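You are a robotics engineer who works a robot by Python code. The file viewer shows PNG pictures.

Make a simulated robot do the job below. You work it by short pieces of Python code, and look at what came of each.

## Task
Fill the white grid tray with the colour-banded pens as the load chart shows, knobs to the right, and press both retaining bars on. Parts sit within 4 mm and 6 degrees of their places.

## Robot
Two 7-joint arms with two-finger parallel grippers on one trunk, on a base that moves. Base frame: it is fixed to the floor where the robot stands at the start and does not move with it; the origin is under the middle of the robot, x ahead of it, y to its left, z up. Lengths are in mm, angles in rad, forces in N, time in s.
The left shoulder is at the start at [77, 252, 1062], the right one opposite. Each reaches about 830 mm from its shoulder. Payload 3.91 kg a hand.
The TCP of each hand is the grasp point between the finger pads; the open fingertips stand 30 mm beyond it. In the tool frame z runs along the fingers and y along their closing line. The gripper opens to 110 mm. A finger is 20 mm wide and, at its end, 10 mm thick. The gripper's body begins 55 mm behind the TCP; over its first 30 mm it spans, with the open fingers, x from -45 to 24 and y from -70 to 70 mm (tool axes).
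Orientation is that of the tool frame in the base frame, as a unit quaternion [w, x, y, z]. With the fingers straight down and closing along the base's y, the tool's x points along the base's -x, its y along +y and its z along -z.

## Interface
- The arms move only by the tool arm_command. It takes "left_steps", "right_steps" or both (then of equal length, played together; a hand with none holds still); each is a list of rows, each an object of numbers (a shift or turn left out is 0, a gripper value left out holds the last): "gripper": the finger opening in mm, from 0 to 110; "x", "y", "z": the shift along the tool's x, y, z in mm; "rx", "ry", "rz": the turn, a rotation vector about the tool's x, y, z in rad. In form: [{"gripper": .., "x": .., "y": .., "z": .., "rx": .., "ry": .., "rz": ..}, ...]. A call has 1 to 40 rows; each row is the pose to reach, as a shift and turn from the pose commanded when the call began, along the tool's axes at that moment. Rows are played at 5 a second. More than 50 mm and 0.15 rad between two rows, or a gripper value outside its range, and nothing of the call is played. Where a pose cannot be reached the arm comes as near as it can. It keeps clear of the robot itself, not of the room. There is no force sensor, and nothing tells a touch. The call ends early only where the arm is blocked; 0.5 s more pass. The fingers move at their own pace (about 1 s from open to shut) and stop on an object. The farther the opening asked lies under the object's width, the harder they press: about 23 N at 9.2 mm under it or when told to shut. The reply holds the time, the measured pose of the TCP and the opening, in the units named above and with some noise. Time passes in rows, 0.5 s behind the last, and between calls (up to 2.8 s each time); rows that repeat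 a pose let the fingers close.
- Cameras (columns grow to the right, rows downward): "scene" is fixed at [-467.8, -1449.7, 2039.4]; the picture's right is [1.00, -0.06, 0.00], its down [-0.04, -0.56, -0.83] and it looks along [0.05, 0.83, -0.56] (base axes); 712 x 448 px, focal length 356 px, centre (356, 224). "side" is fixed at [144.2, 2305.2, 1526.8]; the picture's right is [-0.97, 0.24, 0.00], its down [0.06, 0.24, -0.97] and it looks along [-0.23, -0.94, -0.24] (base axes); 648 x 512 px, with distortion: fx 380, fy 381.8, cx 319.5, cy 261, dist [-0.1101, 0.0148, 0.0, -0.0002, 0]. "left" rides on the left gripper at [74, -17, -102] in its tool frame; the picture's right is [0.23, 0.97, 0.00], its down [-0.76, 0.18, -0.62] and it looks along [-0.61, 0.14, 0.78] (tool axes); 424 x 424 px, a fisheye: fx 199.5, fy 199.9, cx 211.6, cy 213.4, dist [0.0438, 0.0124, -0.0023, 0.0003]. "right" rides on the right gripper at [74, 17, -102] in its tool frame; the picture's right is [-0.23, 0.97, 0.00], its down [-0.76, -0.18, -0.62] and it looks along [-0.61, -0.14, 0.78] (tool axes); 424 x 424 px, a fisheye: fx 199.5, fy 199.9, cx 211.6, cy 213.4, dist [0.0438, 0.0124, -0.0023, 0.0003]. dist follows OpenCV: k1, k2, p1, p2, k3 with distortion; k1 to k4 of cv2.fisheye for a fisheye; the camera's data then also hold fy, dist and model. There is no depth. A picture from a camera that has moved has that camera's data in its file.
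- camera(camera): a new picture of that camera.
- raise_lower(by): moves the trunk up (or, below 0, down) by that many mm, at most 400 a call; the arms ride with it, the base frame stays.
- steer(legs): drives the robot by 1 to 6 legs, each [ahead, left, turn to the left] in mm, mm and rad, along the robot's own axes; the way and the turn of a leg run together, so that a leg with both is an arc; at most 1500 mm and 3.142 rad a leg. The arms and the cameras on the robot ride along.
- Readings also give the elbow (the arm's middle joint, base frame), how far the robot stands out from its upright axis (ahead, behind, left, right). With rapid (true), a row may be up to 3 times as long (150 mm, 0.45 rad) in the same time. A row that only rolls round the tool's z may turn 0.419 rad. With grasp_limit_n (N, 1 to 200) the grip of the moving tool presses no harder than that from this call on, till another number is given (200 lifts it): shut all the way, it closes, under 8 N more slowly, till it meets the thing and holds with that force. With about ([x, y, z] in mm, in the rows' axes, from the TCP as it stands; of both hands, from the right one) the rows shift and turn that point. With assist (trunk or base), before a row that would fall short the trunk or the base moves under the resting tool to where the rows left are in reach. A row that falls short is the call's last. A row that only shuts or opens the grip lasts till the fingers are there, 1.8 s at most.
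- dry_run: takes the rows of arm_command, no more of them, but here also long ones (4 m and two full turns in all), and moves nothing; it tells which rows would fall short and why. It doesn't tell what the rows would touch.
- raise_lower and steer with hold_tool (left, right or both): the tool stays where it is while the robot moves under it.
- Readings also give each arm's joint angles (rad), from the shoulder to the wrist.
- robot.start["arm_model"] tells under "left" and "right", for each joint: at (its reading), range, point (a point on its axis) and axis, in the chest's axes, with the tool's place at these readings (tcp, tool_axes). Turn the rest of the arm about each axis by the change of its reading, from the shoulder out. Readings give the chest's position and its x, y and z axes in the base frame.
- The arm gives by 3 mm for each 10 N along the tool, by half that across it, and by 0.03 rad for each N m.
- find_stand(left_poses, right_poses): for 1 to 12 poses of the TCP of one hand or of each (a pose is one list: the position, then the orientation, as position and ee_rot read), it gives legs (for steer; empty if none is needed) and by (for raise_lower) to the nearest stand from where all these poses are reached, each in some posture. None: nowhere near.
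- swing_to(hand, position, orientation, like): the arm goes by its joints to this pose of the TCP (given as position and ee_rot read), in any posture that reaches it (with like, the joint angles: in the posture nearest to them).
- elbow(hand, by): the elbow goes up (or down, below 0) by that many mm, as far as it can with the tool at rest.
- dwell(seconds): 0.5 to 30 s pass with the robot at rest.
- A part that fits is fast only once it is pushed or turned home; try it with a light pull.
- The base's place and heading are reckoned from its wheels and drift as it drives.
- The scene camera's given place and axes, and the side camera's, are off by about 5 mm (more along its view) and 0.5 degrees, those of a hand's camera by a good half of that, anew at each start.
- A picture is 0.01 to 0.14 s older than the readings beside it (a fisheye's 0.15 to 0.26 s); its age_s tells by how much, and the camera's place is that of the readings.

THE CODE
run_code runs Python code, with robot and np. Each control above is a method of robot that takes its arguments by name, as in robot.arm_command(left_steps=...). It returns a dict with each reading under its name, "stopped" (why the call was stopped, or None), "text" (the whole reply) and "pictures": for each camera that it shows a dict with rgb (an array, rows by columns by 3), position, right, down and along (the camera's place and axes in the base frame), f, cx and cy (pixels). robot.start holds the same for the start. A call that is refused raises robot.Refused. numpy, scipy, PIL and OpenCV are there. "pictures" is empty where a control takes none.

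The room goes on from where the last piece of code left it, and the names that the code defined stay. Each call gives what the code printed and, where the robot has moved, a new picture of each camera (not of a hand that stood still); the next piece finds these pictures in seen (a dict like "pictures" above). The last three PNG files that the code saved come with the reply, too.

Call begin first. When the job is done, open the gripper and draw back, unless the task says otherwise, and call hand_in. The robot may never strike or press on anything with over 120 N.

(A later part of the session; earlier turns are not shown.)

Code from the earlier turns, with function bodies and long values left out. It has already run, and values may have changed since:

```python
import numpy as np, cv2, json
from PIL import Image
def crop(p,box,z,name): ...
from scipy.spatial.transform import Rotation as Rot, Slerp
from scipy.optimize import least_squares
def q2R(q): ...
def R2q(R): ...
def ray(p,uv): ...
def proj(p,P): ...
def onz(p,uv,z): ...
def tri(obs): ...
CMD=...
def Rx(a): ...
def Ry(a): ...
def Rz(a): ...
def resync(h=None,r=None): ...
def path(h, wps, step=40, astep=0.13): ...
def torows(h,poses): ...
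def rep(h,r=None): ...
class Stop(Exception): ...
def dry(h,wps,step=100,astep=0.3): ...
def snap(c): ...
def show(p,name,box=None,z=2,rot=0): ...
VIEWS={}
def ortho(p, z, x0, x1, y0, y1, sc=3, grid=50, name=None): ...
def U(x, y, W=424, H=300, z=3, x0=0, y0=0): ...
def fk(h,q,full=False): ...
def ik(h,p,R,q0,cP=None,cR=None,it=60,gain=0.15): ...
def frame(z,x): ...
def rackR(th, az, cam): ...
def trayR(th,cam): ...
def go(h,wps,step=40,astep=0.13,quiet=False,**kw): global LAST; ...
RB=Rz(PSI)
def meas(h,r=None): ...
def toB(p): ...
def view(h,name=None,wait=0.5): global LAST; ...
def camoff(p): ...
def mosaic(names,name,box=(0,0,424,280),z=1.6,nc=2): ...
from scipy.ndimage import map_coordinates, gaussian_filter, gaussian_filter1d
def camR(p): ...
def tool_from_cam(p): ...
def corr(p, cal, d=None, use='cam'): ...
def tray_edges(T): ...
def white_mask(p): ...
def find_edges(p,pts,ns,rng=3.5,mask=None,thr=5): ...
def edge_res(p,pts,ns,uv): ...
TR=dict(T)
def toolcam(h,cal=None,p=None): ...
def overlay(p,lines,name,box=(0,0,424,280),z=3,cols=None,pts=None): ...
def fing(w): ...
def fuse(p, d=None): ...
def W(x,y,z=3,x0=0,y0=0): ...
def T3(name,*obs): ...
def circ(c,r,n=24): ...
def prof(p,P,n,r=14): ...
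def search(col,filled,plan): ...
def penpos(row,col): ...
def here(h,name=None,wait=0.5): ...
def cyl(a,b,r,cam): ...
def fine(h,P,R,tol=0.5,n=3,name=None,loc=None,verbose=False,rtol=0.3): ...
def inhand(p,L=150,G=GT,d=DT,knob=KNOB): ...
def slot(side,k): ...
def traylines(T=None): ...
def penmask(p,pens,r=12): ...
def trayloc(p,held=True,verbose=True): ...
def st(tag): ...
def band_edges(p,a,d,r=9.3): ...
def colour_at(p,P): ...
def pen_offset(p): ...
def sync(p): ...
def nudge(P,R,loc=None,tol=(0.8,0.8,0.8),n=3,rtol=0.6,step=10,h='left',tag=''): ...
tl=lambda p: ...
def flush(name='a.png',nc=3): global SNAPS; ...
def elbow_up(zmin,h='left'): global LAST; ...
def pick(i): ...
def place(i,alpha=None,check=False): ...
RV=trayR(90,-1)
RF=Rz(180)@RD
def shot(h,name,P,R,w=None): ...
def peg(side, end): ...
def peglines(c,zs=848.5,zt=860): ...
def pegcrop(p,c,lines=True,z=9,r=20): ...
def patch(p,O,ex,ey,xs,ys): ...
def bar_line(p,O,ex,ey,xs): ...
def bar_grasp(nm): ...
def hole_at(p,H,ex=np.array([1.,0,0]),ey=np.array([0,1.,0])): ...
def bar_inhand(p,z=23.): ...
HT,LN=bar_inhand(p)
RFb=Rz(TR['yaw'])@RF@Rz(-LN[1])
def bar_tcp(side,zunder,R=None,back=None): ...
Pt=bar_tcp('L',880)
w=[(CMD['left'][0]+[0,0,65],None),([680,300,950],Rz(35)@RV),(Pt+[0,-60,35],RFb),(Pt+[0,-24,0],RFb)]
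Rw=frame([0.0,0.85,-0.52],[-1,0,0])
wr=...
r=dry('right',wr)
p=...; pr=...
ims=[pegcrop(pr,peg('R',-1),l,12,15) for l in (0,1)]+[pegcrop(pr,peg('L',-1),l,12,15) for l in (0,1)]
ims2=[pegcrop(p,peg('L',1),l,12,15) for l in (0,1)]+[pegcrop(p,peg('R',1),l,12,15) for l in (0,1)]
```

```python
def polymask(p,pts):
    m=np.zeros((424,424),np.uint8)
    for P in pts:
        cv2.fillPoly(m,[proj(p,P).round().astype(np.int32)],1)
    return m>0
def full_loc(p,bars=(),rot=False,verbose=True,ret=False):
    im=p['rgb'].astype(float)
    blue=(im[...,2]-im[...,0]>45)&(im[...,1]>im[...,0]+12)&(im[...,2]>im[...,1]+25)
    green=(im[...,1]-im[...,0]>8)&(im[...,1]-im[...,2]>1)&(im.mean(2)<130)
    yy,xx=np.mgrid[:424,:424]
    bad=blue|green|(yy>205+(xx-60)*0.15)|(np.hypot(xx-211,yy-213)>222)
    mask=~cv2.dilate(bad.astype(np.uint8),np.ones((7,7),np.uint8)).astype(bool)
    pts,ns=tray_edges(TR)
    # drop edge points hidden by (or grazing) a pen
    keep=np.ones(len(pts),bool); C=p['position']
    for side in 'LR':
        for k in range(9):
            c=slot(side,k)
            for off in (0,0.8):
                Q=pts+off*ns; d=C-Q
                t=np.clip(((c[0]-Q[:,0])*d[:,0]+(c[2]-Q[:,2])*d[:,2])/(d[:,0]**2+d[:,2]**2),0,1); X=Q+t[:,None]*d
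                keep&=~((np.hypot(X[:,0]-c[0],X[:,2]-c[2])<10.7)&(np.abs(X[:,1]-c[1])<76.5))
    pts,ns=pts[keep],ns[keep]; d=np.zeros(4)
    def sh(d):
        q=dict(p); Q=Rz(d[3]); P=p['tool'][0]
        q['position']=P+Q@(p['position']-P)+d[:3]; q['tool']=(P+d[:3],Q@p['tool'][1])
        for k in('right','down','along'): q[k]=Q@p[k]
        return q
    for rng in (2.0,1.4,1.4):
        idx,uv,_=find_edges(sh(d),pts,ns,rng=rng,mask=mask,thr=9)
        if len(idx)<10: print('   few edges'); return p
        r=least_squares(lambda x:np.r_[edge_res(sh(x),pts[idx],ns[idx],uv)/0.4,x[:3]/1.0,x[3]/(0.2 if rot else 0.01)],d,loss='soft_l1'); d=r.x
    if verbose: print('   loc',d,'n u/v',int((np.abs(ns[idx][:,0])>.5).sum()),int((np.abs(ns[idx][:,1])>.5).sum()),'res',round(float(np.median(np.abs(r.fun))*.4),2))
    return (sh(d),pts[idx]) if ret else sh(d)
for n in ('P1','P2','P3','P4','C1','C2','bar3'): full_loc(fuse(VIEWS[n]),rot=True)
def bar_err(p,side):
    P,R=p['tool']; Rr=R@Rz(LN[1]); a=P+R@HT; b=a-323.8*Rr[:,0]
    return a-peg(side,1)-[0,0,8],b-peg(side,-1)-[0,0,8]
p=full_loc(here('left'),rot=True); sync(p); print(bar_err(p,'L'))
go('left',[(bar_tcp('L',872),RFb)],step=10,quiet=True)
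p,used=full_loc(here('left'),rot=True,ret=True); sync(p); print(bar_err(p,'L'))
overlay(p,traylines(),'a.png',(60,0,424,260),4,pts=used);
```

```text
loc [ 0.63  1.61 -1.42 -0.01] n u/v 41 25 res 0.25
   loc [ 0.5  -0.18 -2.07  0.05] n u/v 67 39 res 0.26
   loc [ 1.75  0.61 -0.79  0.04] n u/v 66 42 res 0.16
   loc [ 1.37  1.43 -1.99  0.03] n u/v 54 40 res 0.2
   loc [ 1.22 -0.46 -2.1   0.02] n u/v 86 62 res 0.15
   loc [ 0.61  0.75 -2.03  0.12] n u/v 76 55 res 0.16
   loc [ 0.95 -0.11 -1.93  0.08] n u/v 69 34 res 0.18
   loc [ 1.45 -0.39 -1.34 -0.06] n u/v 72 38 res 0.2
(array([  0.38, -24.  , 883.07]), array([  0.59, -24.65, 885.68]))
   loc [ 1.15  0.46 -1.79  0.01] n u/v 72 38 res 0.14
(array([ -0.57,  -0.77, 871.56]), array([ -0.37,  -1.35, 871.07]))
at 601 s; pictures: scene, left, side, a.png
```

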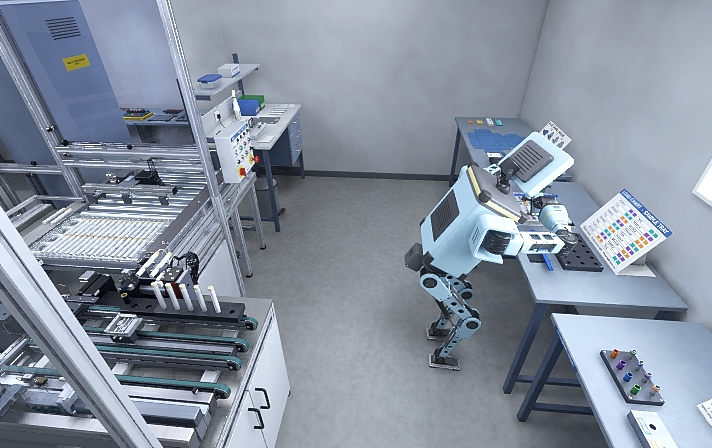

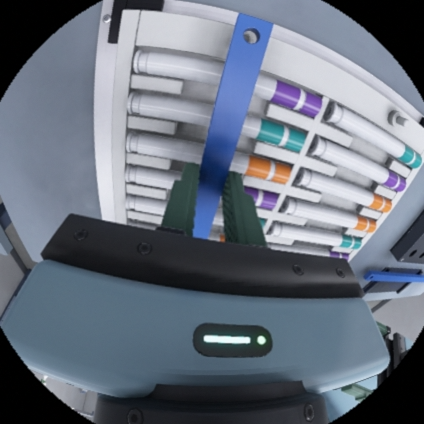

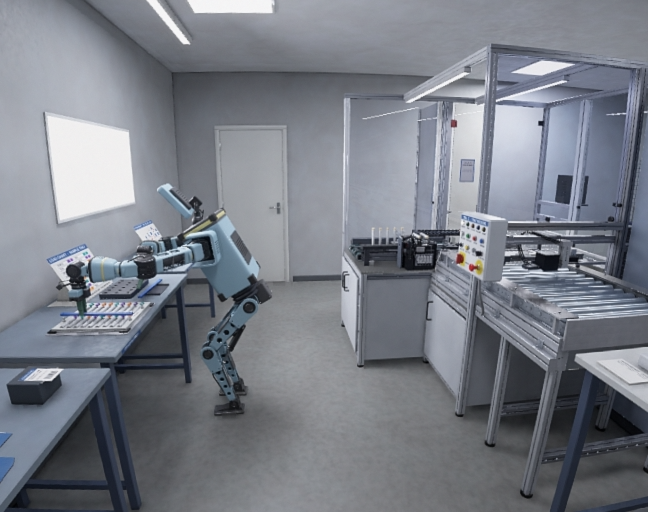

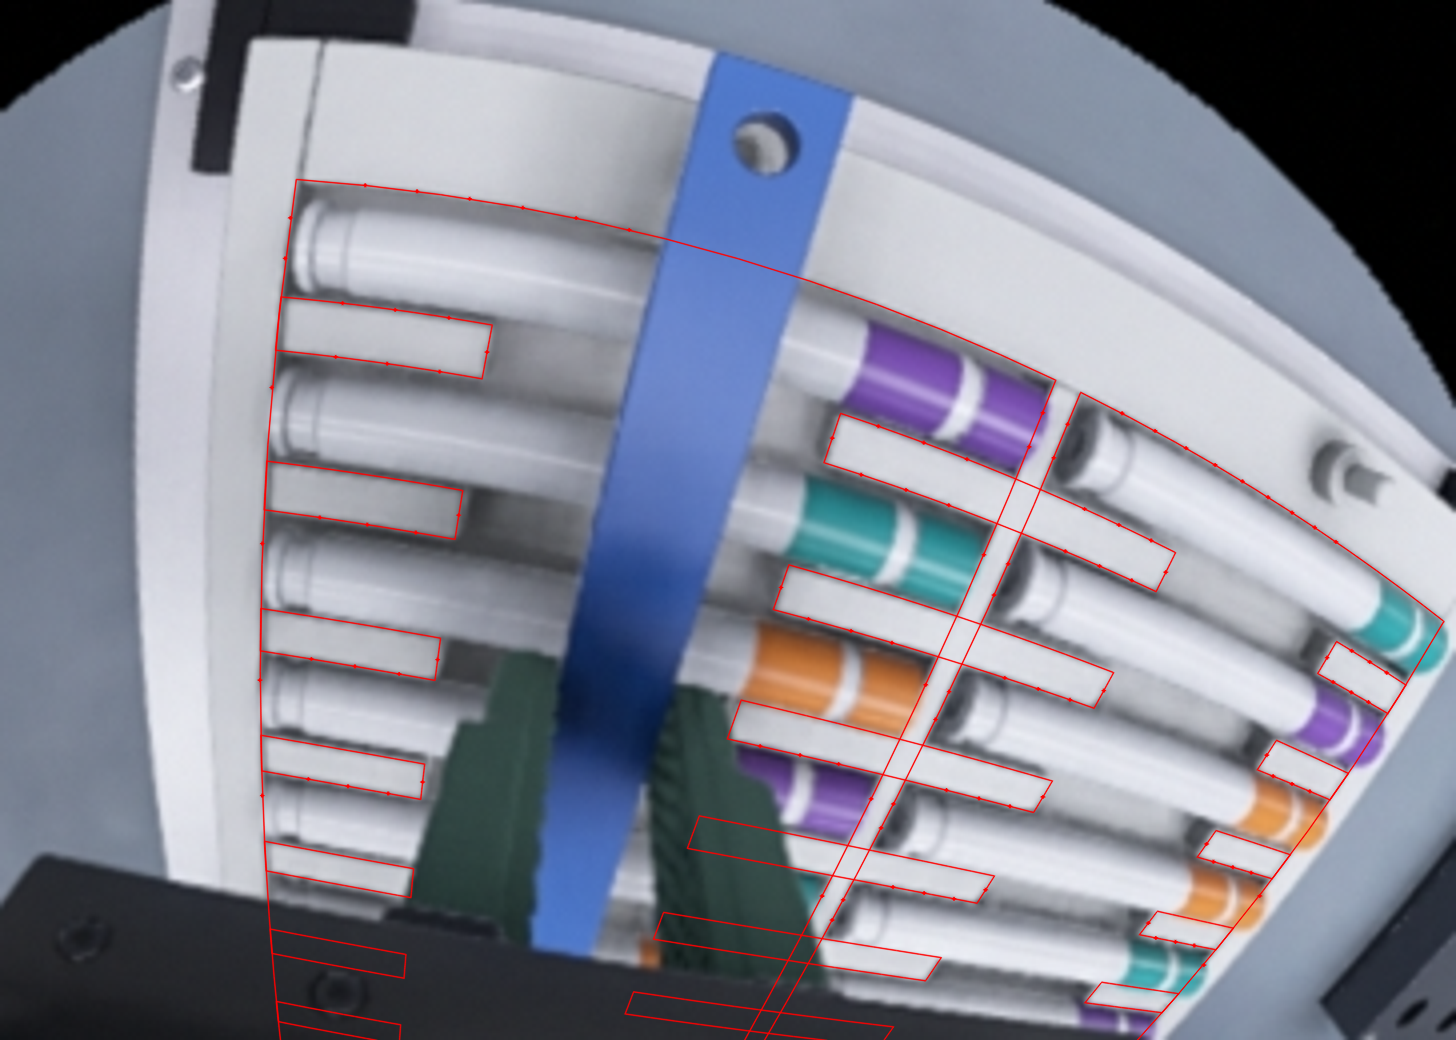

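```python
def move_cam(p,x):
    q=dict(p); Q=Rot.from_rotvec(np.radians(x[3:])).as_matrix(); q['position']=p['position']+x[:3]
    for k in('right','down','along'): q[k]=Q@p[k]
    return q
def reg_right(p,x0,verbose=True):
    im=p['rgb'].astype(float)
    blue=(im[...,2]-im[...,0]>45)&(im[...,1]>im[...,0]+12)&(im[...,2]>im[...,1]+25)
    green=(im[...,1]-im[...,0]>8)&(im[...,1]-im[...,2]>1)&(im.mean(2)<130)
    yy,xx=np.mgrid[:424,:424]; bad=blue|green|(yy>222+(364-xx)*0.13-8)
    mask=~cv2.dilate(bad.astype(np.uint8),np.ones((3,3),np.uint8)).astype(bool)
    pts,ns=tray_edges(TR); keep=np.ones(len(pts),bool); C=p['position']
    for side in 'LR':
        for k in range(9):
            c=slot(side,k)
            for off in (0,1):
                Q=pts+off*ns; d=C-Q
                t=np.clip(((c[0]-Q[:,0])*d[:,0]+(c[2]-Q[:,2])*d[:,2])/(d[:,0]**2+d[:,2]**2),0,1); X=Q+t[:,None]*d
                keep&=~((np.hypot(X[:,0]-c[0],X[:,2]-c[2])<10.7)&(np.abs(X[:,1]-c[1])<76.5))
    pts,ns=pts[keep],ns[keep]; x=x0.copy()
    for rng in (2.2,2.0,2.0):
        idx,uv,_=find_edges(move_cam(p,x),pts,ns,rng=rng,mask=mask,thr=6)
        r=least_squares(lambda y:np.r_[edge_res(move_cam(p,y),pts[idx],ns[idx],uv)/0.4,(y-x0)[:3]/1.0,(y-x0)[3:]/0.15],x,loss='soft_l1'); x=r.x
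    if verbose: print('   right',x,len(idx),np.median(np.abs(r.fun))*.4)
    return move_cam(p,x),x
def boxof(p,c,r=15): uv=proj(p,c+[0,0,850])[0].astype(int); return uv-r
o1=boxof(pr,peg('R',-1)); o2=boxof(pr,peg('L',-1))
PT=np.array([peg('R',-1)+[0,0,860],peg('R',-1)+[0,0,839.5],peg('L',-1)+[0,0,860],peg('L',-1)+[0,0,839.5],peg('L',1)+[0,0,854]])
UV=np.array([W(226,143,12,*o1),W(100,174,12,*o1),W(238,153,12,*o2),W(121,170,12,*o2),W(902,420,5,70,130)])
r=least_squares(lambda x:np.r_[(proj(move_cam(pr,x),PT)-UV).ravel()/0.4,x[:3]/3,x[3:]/0.35],np.zeros(6)); XR0=r.x; print(XR0,r.fun[:10]*.4)
prr,XR=reg_right(here('right'),XR0)
def barbox(p,dz=(0,0)):
    P,R=p['tool']; Rr=R@Rz(LN[1]); O=P+R@HT
    def f(c): c=np.array(c,float); X=c@Rr.T+O; X[:,2]+=dz[0]+(dz[1]-dz[0])*(-c[:,0]/323.8); return X
    top=[[10.5,10,0],[10.5,-10,0],[-334.3,-10,0],[-334.3,10,0],[10.5,10,0]]
    return [f(top),f([[10.5,10,8],[-334.3,10,8],[-334.3,10,0]]),f(circ([0,0,0],4.6)),f(circ([-323.8,0,0],4.6))]
def endviews(pr,p,side,name,dz=(0,0),z=12,r=20):
    rows=[]
    for e in (-1,1):
        uv=proj(pr,peg(side,e)+[0,0,862])[0].astype(int); box=(uv[0]-r,uv[1]-r,uv[0]+r,uv[1]+r)
        rows.append(np.hstack([overlay(pr,[],None,box,z),overlay(pr,(barbox(p,dz) if p else [])+peglines(peg(side,e)),None,box,z)]))
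    Image.fromarray(np.vstack(rows)).save(name)
endviews(prr,p,'L','a.png')
overlay(prr,traylines(),'b.png',(60,50,300,260),5);
```

```text
[ 1.85  1.47  1.32 -0.2  -0.5  -0.32] [ 0.3  -0.25 -0.06  0.1  -0.33 -0.08 -0.1   0.26  0.21  0.16]
   right [ 2.12  1.74 -0.77  0.04 -0.2  -0.43] 90 0.16237271061177005
at 602 s; pictures: scene, side, a.png, b.png
```

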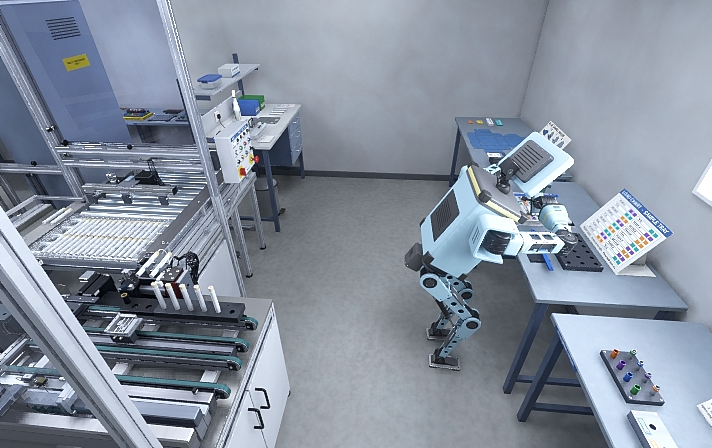

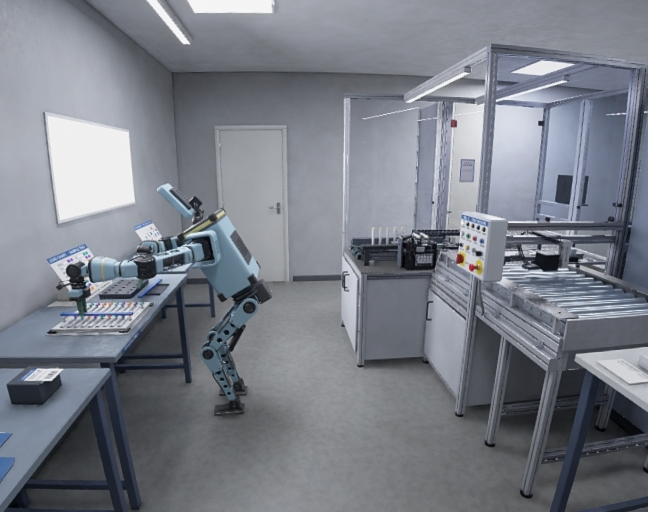

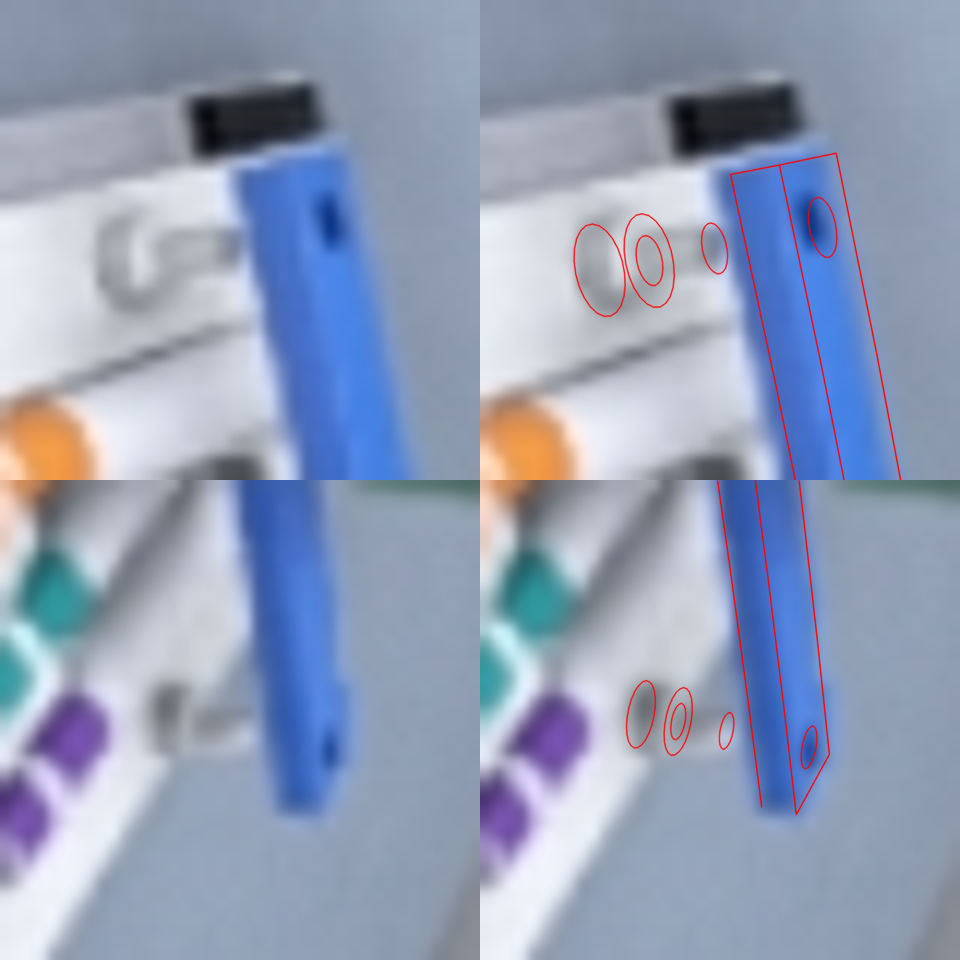

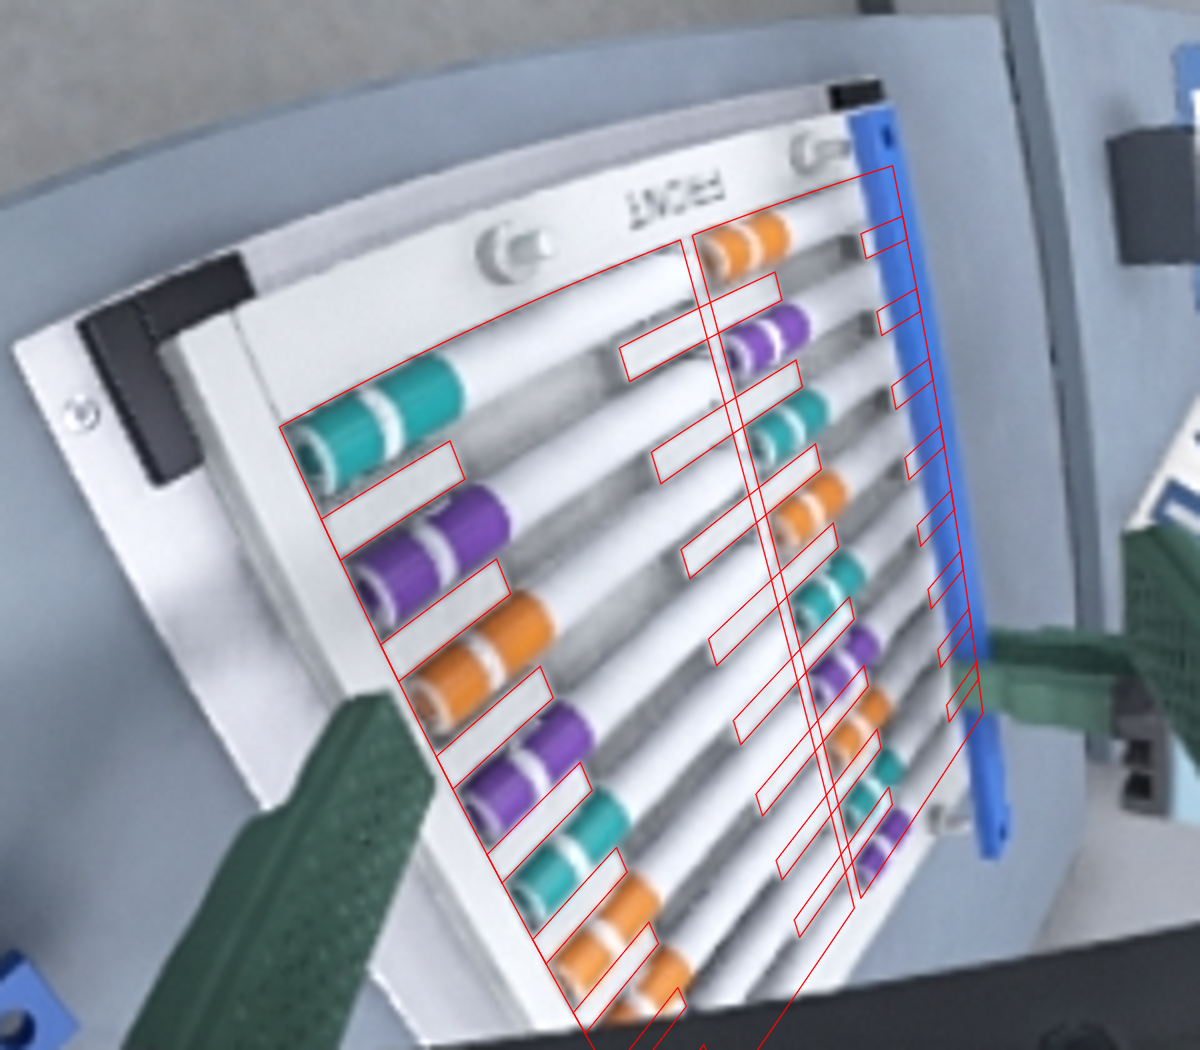

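```python
SAG=2.0
def bar_align(side,zu,n=8,tol=0.4,tilt=1.0):
    # tilt: wanted height of the front end over the back end (after sag)
    for i in range(n+1):
        p=full_loc(here('left'),rot=False,verbose=False); sync(p); ea,eb=bar_err(p,side)
        dzf=eb[2]-SAG-ea[2]
        print('  ',i,'back',ea,'front',eb,'front over back %.1f'%dzf)
        good=max(abs(ea[0]+eb[0])/2,abs(ea[1]),abs(eb[1]))<tol and abs(min(ea[2],eb[2]-SAG)-zu)<1.2 and abs(dzf-tilt)<2.5
        if good or i==n: return p
        P,R=p['tool']; yaw=np.degrees((eb[1]-ea[1])/323.8); pit=np.degrees((tilt-dzf)/323.8)
        rot=abs(eb[1]-ea[1])>0.45 or abs(dzf-tilt)>=2.5
        R2=Rz(yaw)@Ry(pit)@R if rot else R
        lo=0 if rot else min(0,dzf)
        c=peg(side,1)+[-(eb[0]-ea[0])/2,0 if rot else -(eb[1]-ea[1])/2,zu+8-lo]
        go('left',[(c-R2@HT,R2)],step=5,quiet=True)
p=bar_align('L',864)
prr,XR=reg_right(here('right'),XR); endviews(prr,p,'L','a.png',(0,-SAG))
def holeview(p,side,name=None,z=14):
    uv=proj(p,peg(side,1)+[0,0,866])[0].astype(int); box=(uv[0]-18,uv[1]-18,uv[0]+18,uv[1]+18)
    im=np.hstack([overlay(p,[],None,box,z),overlay(p,[circ(peg(side,1)+[0,0,860],3.8)]+barbox(p)[:3:2],None,box,z)])
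    if name: Image.fromarray(im).save(name)
    return im
holeview(p,'L','b.png');
```

```text
0 back [ -0.5   -1.03 871.6 ] front [ -0.3   -1.52 871.09] front over back -2.5
   1 back [  1.09   1.77 865.09] front [  1.29   1.   866.87] front over back -0.2
   2 back [  0.22   0.47 864.23] front [  0.44   0.13 868.23] front over back 2.0
   3 back [ -0.63   0.61 862.63] front [ -0.39  -0.34 867.32] front over back 2.7
   4 back [ -0.26  -1.21 864.01] front [ -0.02   1.05 867.92] front over back 1.9
   5 back [ -0.01   0.61 864.37] front [  0.19   0.16 865.04] front over back -1.3
   6 back [ -0.88  -0.14 865.77] front [ -0.67  -1.01 866.19] front over back -1.6
   7 back [  1.01  -0.23 864.36] front [  1.23  -0.7  867.56] front over back 1.2
   8 back [ -0.05  -0.11 864.12] front [  0.16  -0.77 867.2 ] front over back 1.1
   right [ 2.45  1.63 -1.08  0.1  -0.15 -0.42] 85 0.1303576680109563
at 611 s; pictures: scene, left, side, a.png, b.png
```

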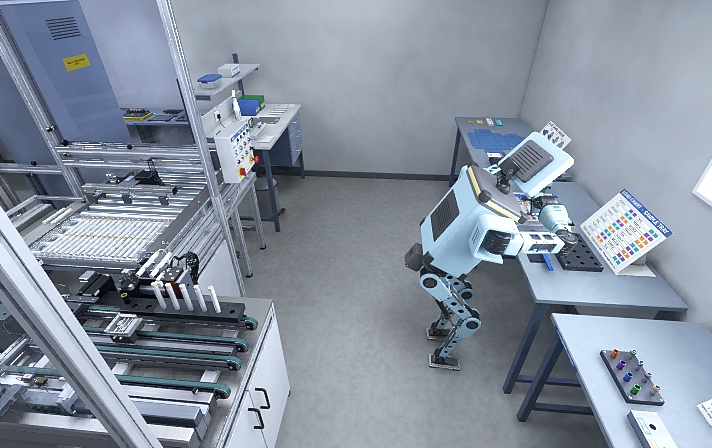

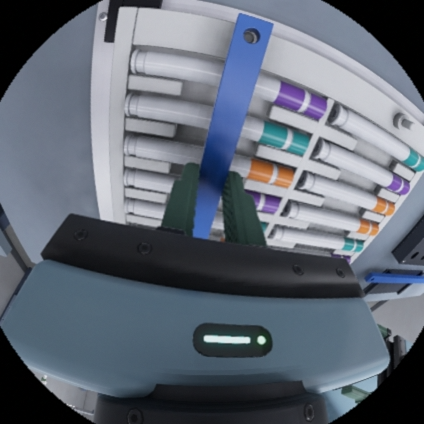

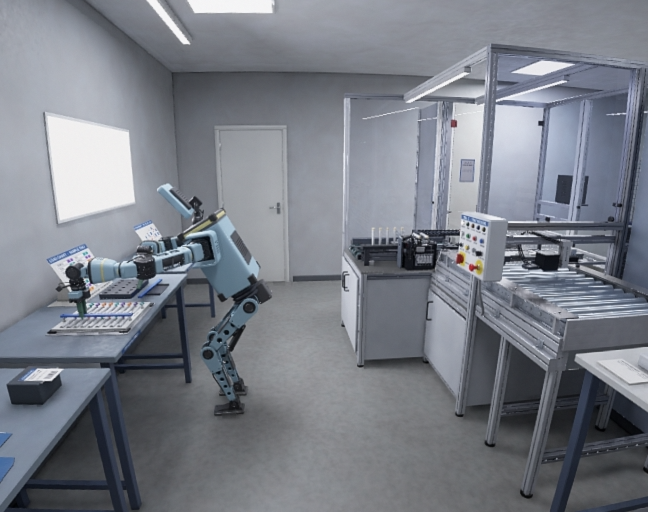

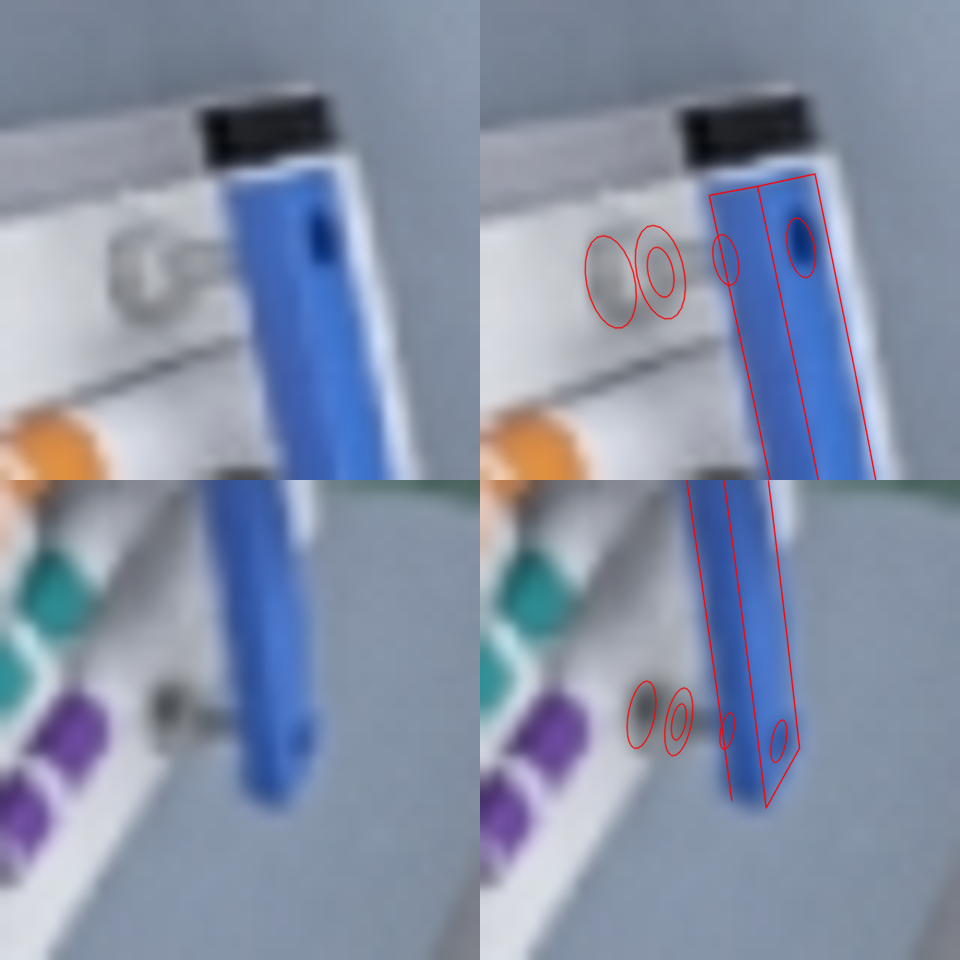

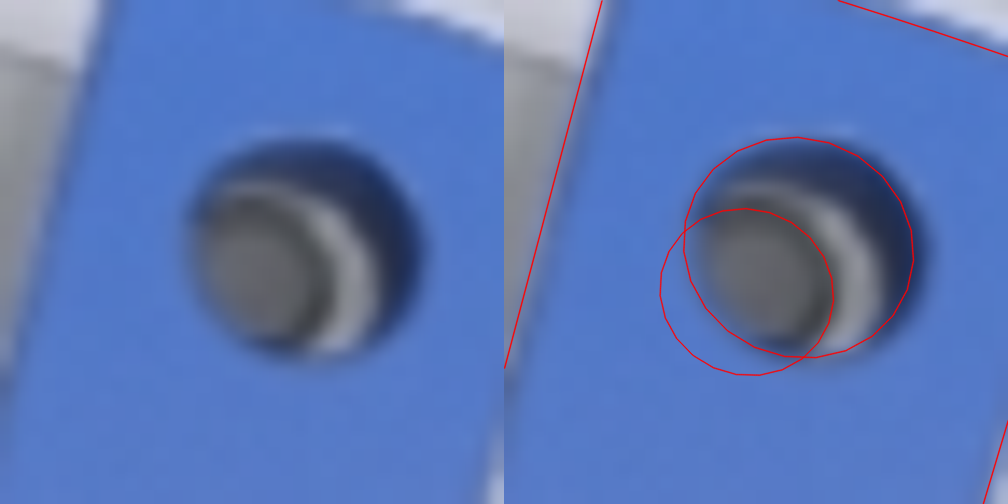

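```python
def bar_look(side,dz=None):
    global p,prr,XR
    p=full_loc(here('left'),verbose=False); sync(p); print('   err',*bar_err(p,side)); bar_inhand(p)
    prr,XR=reg_right(here('right'),XR,verbose=False); endviews(prr,p,side,'a.png',dz or (0,-SAG),z=10); holeview(p,side,'b.png',z=10)
go('left',[(CMD['left'][0]+[0,0.3,-7],None)],step=1.5,quiet=True)
bar_look('L')
```

```text
err [  0.08   0.61 856.82] [  0.29   0.   859.47]
   hole (array([99.42,  0.19, 23.  ]), 4.67, 0.06) line y0 0.04 yaw -0.01 width 19.98 slope 0.0028 n 35 res 0.04 w 19.3
at 613 s; pictures: scene, left, side, a.png, b.png
```

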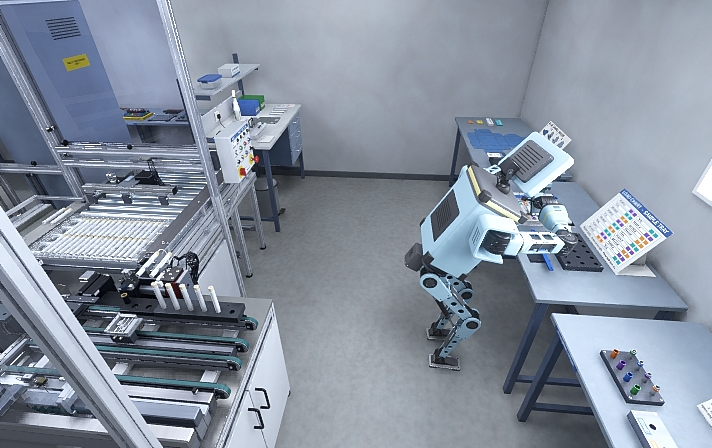

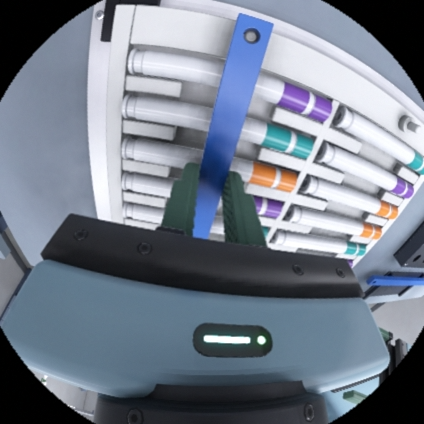

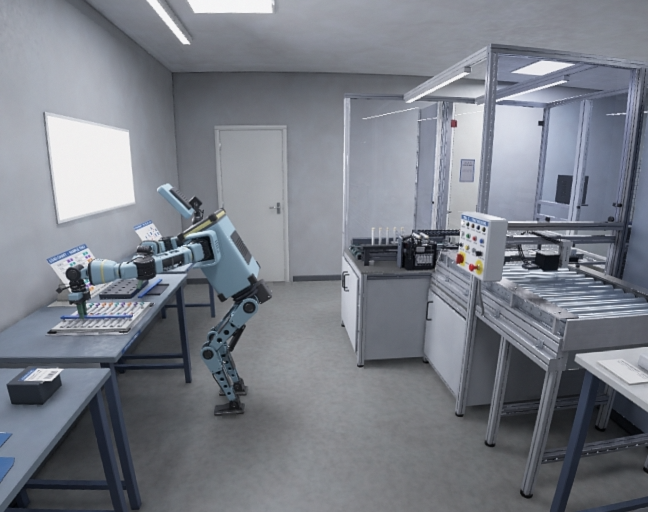

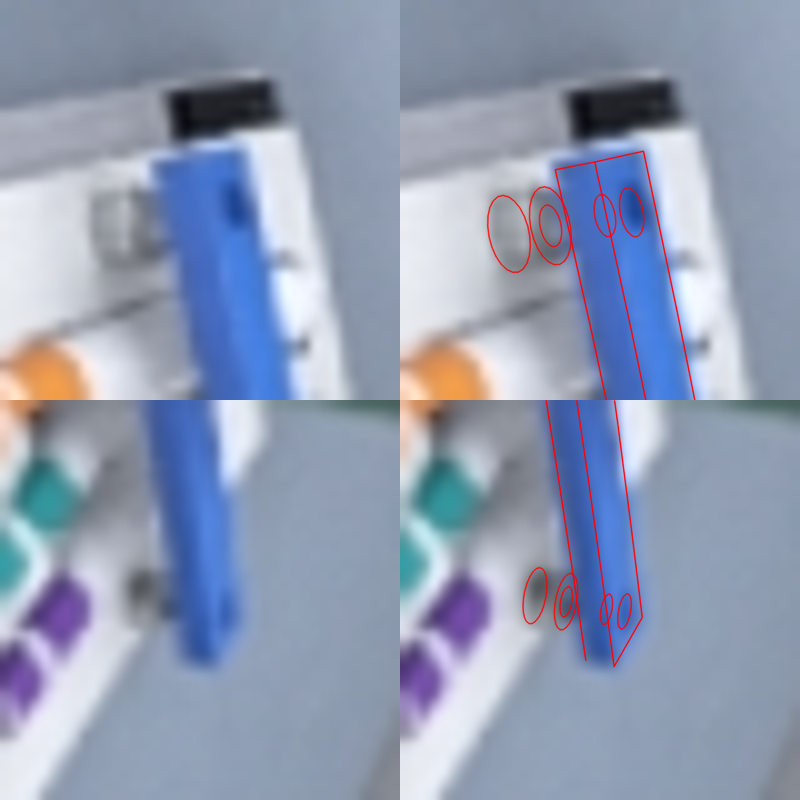

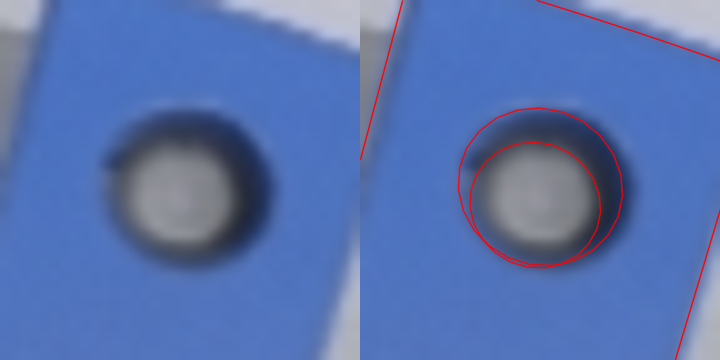

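```python
go('left',[(CMD['left'][0]+[0,-0.4,-4],None)],step=1.5,quiet=True)
bar_look('L')
```

```text
err [  0.1    0.56 852.66] [  0.31  -0.05 855.67]
   hole (array([99.35,  0.22, 23.  ]), 4.8, 0.09) line y0 0.02 yaw 0.01 width 19.94 slope 0.0036 n 35 res 0.04 w 19.3
at 615 s; pictures: scene, left, side, a.png, b.png
```

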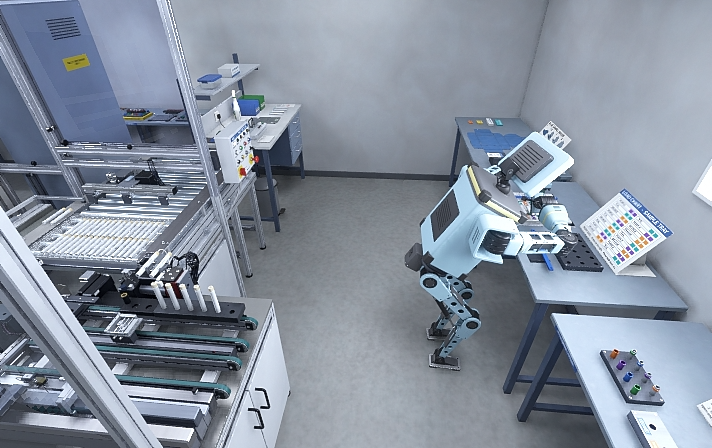

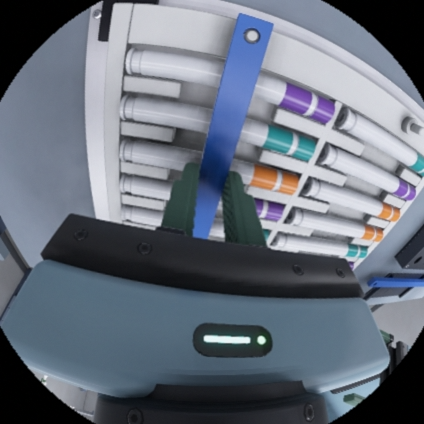

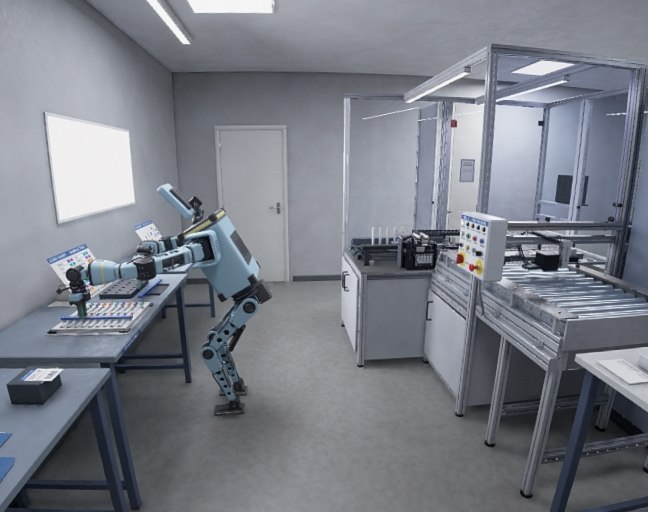

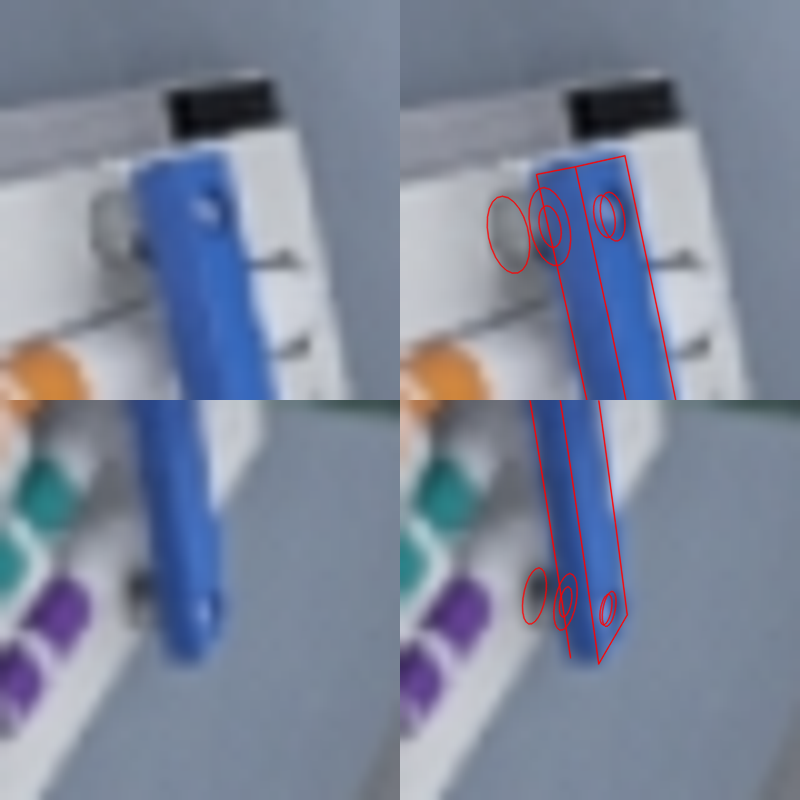

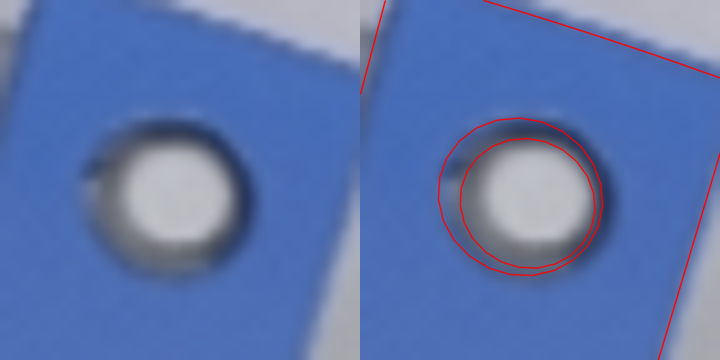

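```python
go('left',[(CMD['left'][0]+[0,-0.2,-2.5],None)],step=1.5,quiet=True)
p=full_loc(here('left'),verbose=False); sync(p); print('   err',*bar_err(p,'L')); bar_inhand(p)
go('left',[(None,None,34)],quiet=True)
go('left',[(CMD['left'][0]+[0,0,30],None)],step=10,quiet=True)
p=full_loc(here('left','seatL0'),verbose=False); sync(p)
prr,XR=reg_right(here('right'),XR,verbose=False)
def bar_height(pr,side,us=np.r_[np.arange(-150,-100,5)]):
    # top far edge and bottom near edge of the bar as the right camera sees them
    out=[]
    for u in us:
        c=(peg(side,1)+peg(side,-1))/2+[u,0,0]; zs=np.arange(835,875,0.1); o=[]
        for dv,sg in ((-10,1),(10,-1)):
            uv=proj(pr,c+[0,dv,0]+zs[:,None]*np.array([0,0,1.])); im=pr['rgb'].astype(float)
            v=map_coordinates(im[...,2]-im[...,0],[uv[:,1],uv[:,0]],order=3); g=sg*np.gradient(gaussian_filter1d(v,5)); o.append(zs[g.argmax()])
        out.append(o)
    return np.median(out,0)
def heights(pr,side): print('   bottom/top front',bar_height(pr,side,np.arange(-140,-100,3)),'mid',bar_height(pr,side,np.arange(-30,10,3)),'back',bar_height(pr,side,np.arange(100,140,3)))
heights(prr,'L'); endviews(prr,None,'L','a.png',z=10)
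```

```text
err [  0.53  -0.27 849.96] [  0.75  -0.84 853.2 ]
   hole (array([99.16,  6.66, 23.  ]), 4.43, 0.61) line y0 0.06 yaw -0.01 width 19.94 slope 0.0032 n 35 res 0.03 w 19.3
   bottom/top front [848.4 857.2] mid [848.25 856.95] back [848.4 856.7]
at 619 s; pictures: scene, left, side, a.png
```

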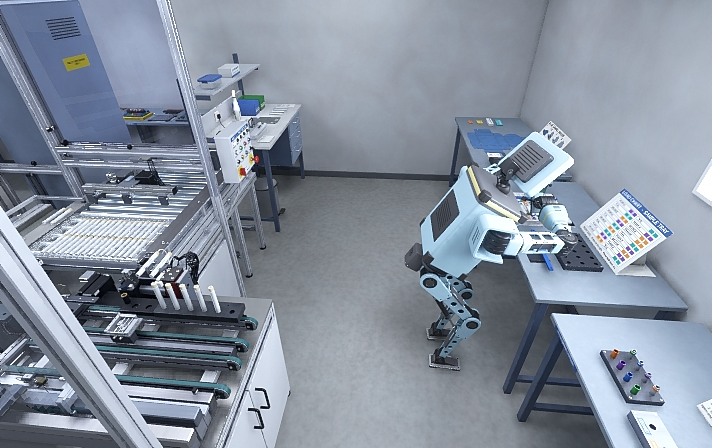

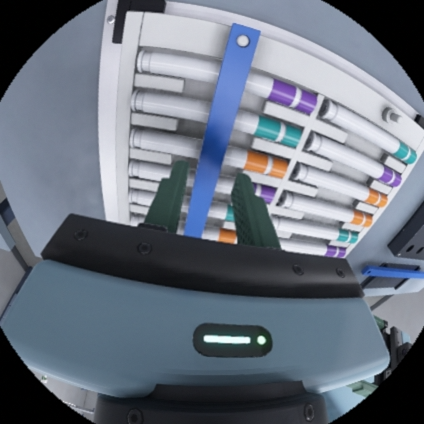

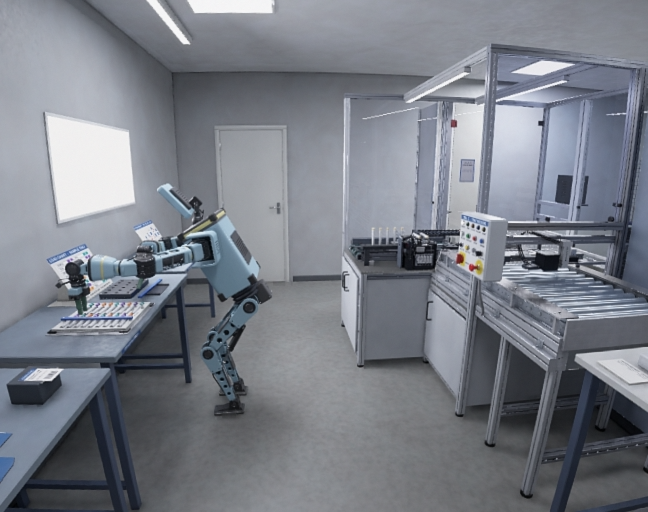

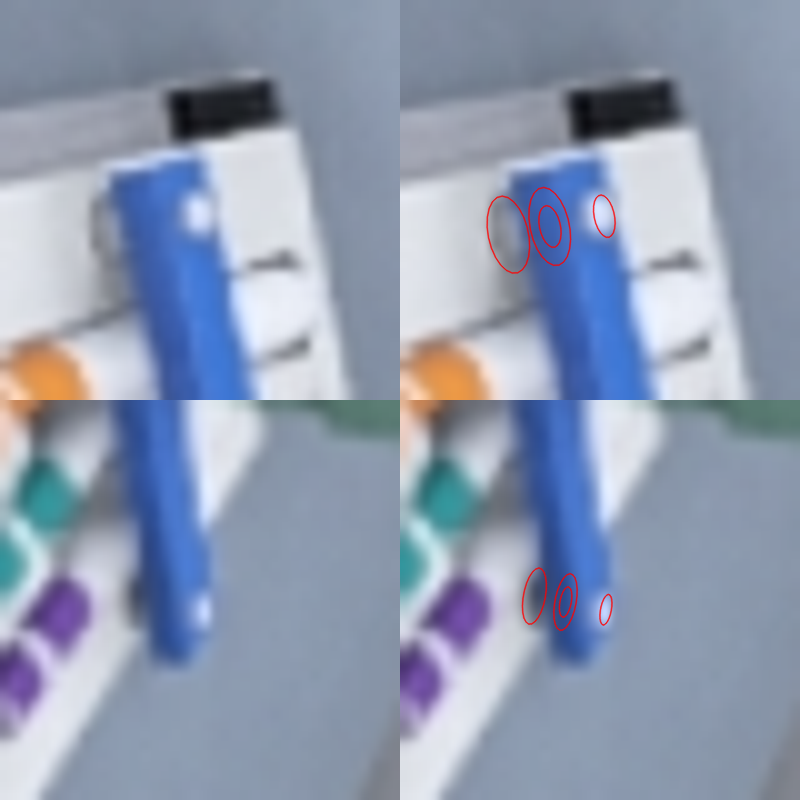

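```python
def press(side,u,tilt=0,over=12,ztop=857):
    R=Ry(-tilt)@RF; edge=np.array([-10. if tilt>0 else 0,0,30])
    c=(peg(side,1)+peg(side,-1))/2; c=np.array([u,c[1],ztop]); P=c-R@edge
    P0=CMD['left'][0]
    go('left',[(np.r_[P0[:2],max(P0[2],P[2]+30)],None,0),(P+[0,0,30],R),(P+[0,0,10],R)],step=30,quiet=True)
    p=nudge(P+[0,0,10],R,loc=lambda p:full_loc(p,verbose=False),tol=(1.5,1.5,2.5),rtol=1.0,tag='over')
    raw=fuse(VIEWS.get('_',p)) if False else None
    z0=meas('left')[0][2]-p['tool'][0][2]
    for o in (0,over/2,over):
        go('left',[(P-[0,0,o],None)],step=2.5,quiet=True); LAST_=robot.dwell(seconds=0.5)
        z=RB.T@np.array(LAST_['left_position']); print('   overshoot',o,'tip z %.1f'%(z[2]-z0-P[2]+ztop),'xy',z[:2]-P[:2])
    pr_,_=reg_right(here('right'),XR,verbose=False); heights(pr_,side)
    go('left',[(P+[0,0,30],None)],step=8,quiet=True); p=here('left'); sync(p)
    pr_,_=reg_right(here('right'),XR,verbose=False); heights(pr_,side); return pr_
prr=press('L',peg('L',-1)[0]+19)
prr=press('L',peg('L',1)[0]-27,tilt=15)
endviews(prr,None,'L','a.png',z=10)
```

```text
over 0 e [-0.27 -1.46 -0.76] er [-0.05 -0.43  0.25] elbow z 1105.7
   overshoot 0 tip z 860.3 xy [0.31 0.78]
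   overshoot 6.0 tip z 860.3 xy [0.14 0.55]
   overshoot 12 tip z 860.2 xy [0.06 0.44]
   bottom/top front [848.85 857.25] mid [848.9  857.75] back [849.05 857.95]
   bottom/top front [848.9 857.6] mid [848.8 857.6] back [849.   857.05]
   over 1 e [-0.33  0.61 -0.34] er [-0.08  0.21 -0.24] elbow z 1075.5
   overshoot 0 tip z 858.2 xy [-1.61 -3.14]
   overshoot 6.0 tip z 858.0 xy [-1.92 -3.09]
   overshoot 12 tip z 858.1 xy [-1.48 -1.4 ]
   bottom/top front [849.05 857.55] mid [848.85 857.45] back [848.85 857.  ]
   bottom/top front [849.05 857.75] mid [848.9 857.8] back [849.05 857.35]
at 641 s; pictures: scene, left, side, a.png
```

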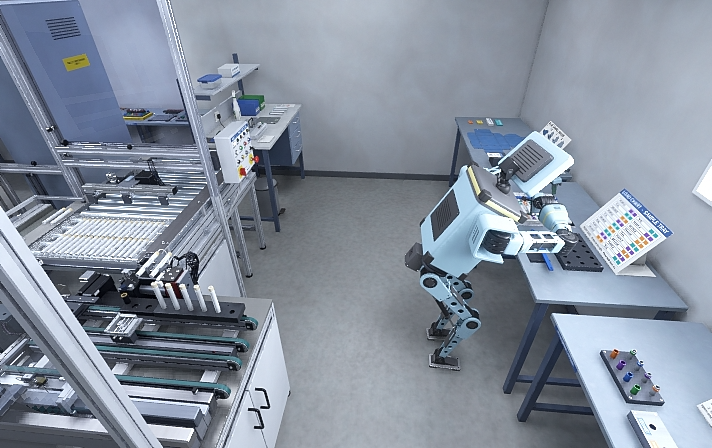

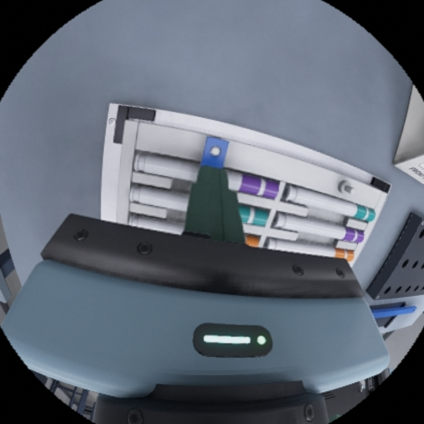

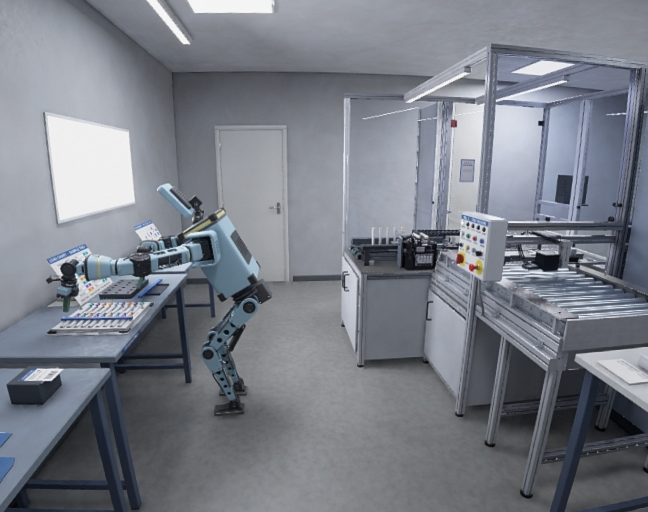

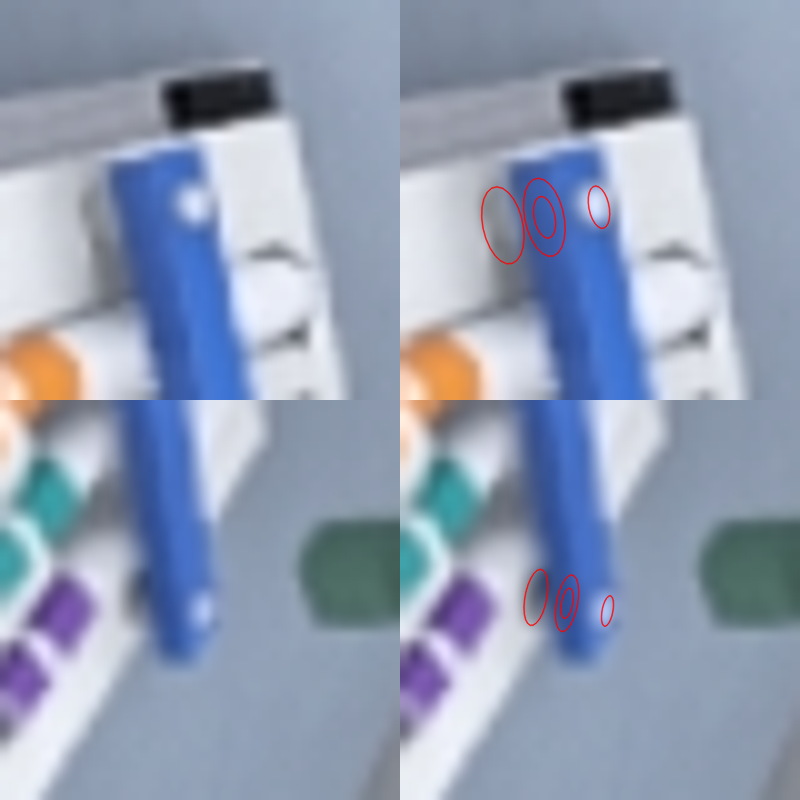

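```python
def pulltest(side,u=706,lift=5,lim=3):
    global XR
    c=(peg(side,1)+peg(side,-1))/2; P=np.array([u,c[1],882.]); R=Rz(TR['yaw'])@RF
    P0=CMD['left'][0]
    go('left',[(np.r_[P0[:2],max(P0[2],915)],None,34),(P+[0,0,30],R),(P+[0,0,14],R)],step=30,quiet=True)
    fl=lambda p:full_loc(p,verbose=False)
    nudge(P+[0,0,14],R,loc=fl,tol=(2,1.5,2.5),rtol=0.7,tag='over')
    go('left',[(P,None)],step=5,quiet=True); p=nudge(P,R,loc=fl,tol=(2,0.7,1.0),rtol=1.0,tag='grip')
    go('left',[(None,None,0),(None,None,0)],quiet=True,grasp_limit_n=lim); robot.dwell(seconds=2)
    p0=fl(here('left')); print('   w',p0['w'],p0['tool'][0]); pr_,XR=reg_right(here('right'),XR,verbose=False); heights(pr_,side)
    go('left',[(CMD['left'][0]+[0,0,lift],None)],step=1,quiet=True)
    p1=fl(here('left')); print('   w',p1['w'],p1['tool'][0]); pr1,XR=reg_right(here('right'),XR,verbose=False); heights(pr1,side)
    uv=proj(pr_,c+[0,0,855])[0].astype(int); box=(uv[0]-50,40,uv[0]+50,250)
    Image.fromarray(np.hstack([overlay(pr_,[],None,box,5),overlay(pr1,[],None,box,5)])).save('a.png')
    return p0,p1
p0,p1=pulltest('L')
```

```text
over 1 e [-0.38  1.15  0.09] er [-0.05 -0.08  0.09] elbow z 1084.7
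   grip 1 e [ 0.7  -0.19  0.56] er [-0.19 -0.08  0.16] elbow z 1077.1
   w 19.7 [705.41 603.89 881.5 ]
   bottom/top front [848.9 857.6] mid [848.65 857.45] back [848.7 857. ]
   w 19.7 [705.86 603.98 884.57]
   bottom/top front [848.7 857.5] mid [848.45 857.15] back [849.  857.2]
at 654 s; pictures: scene, left, side, a.png
```

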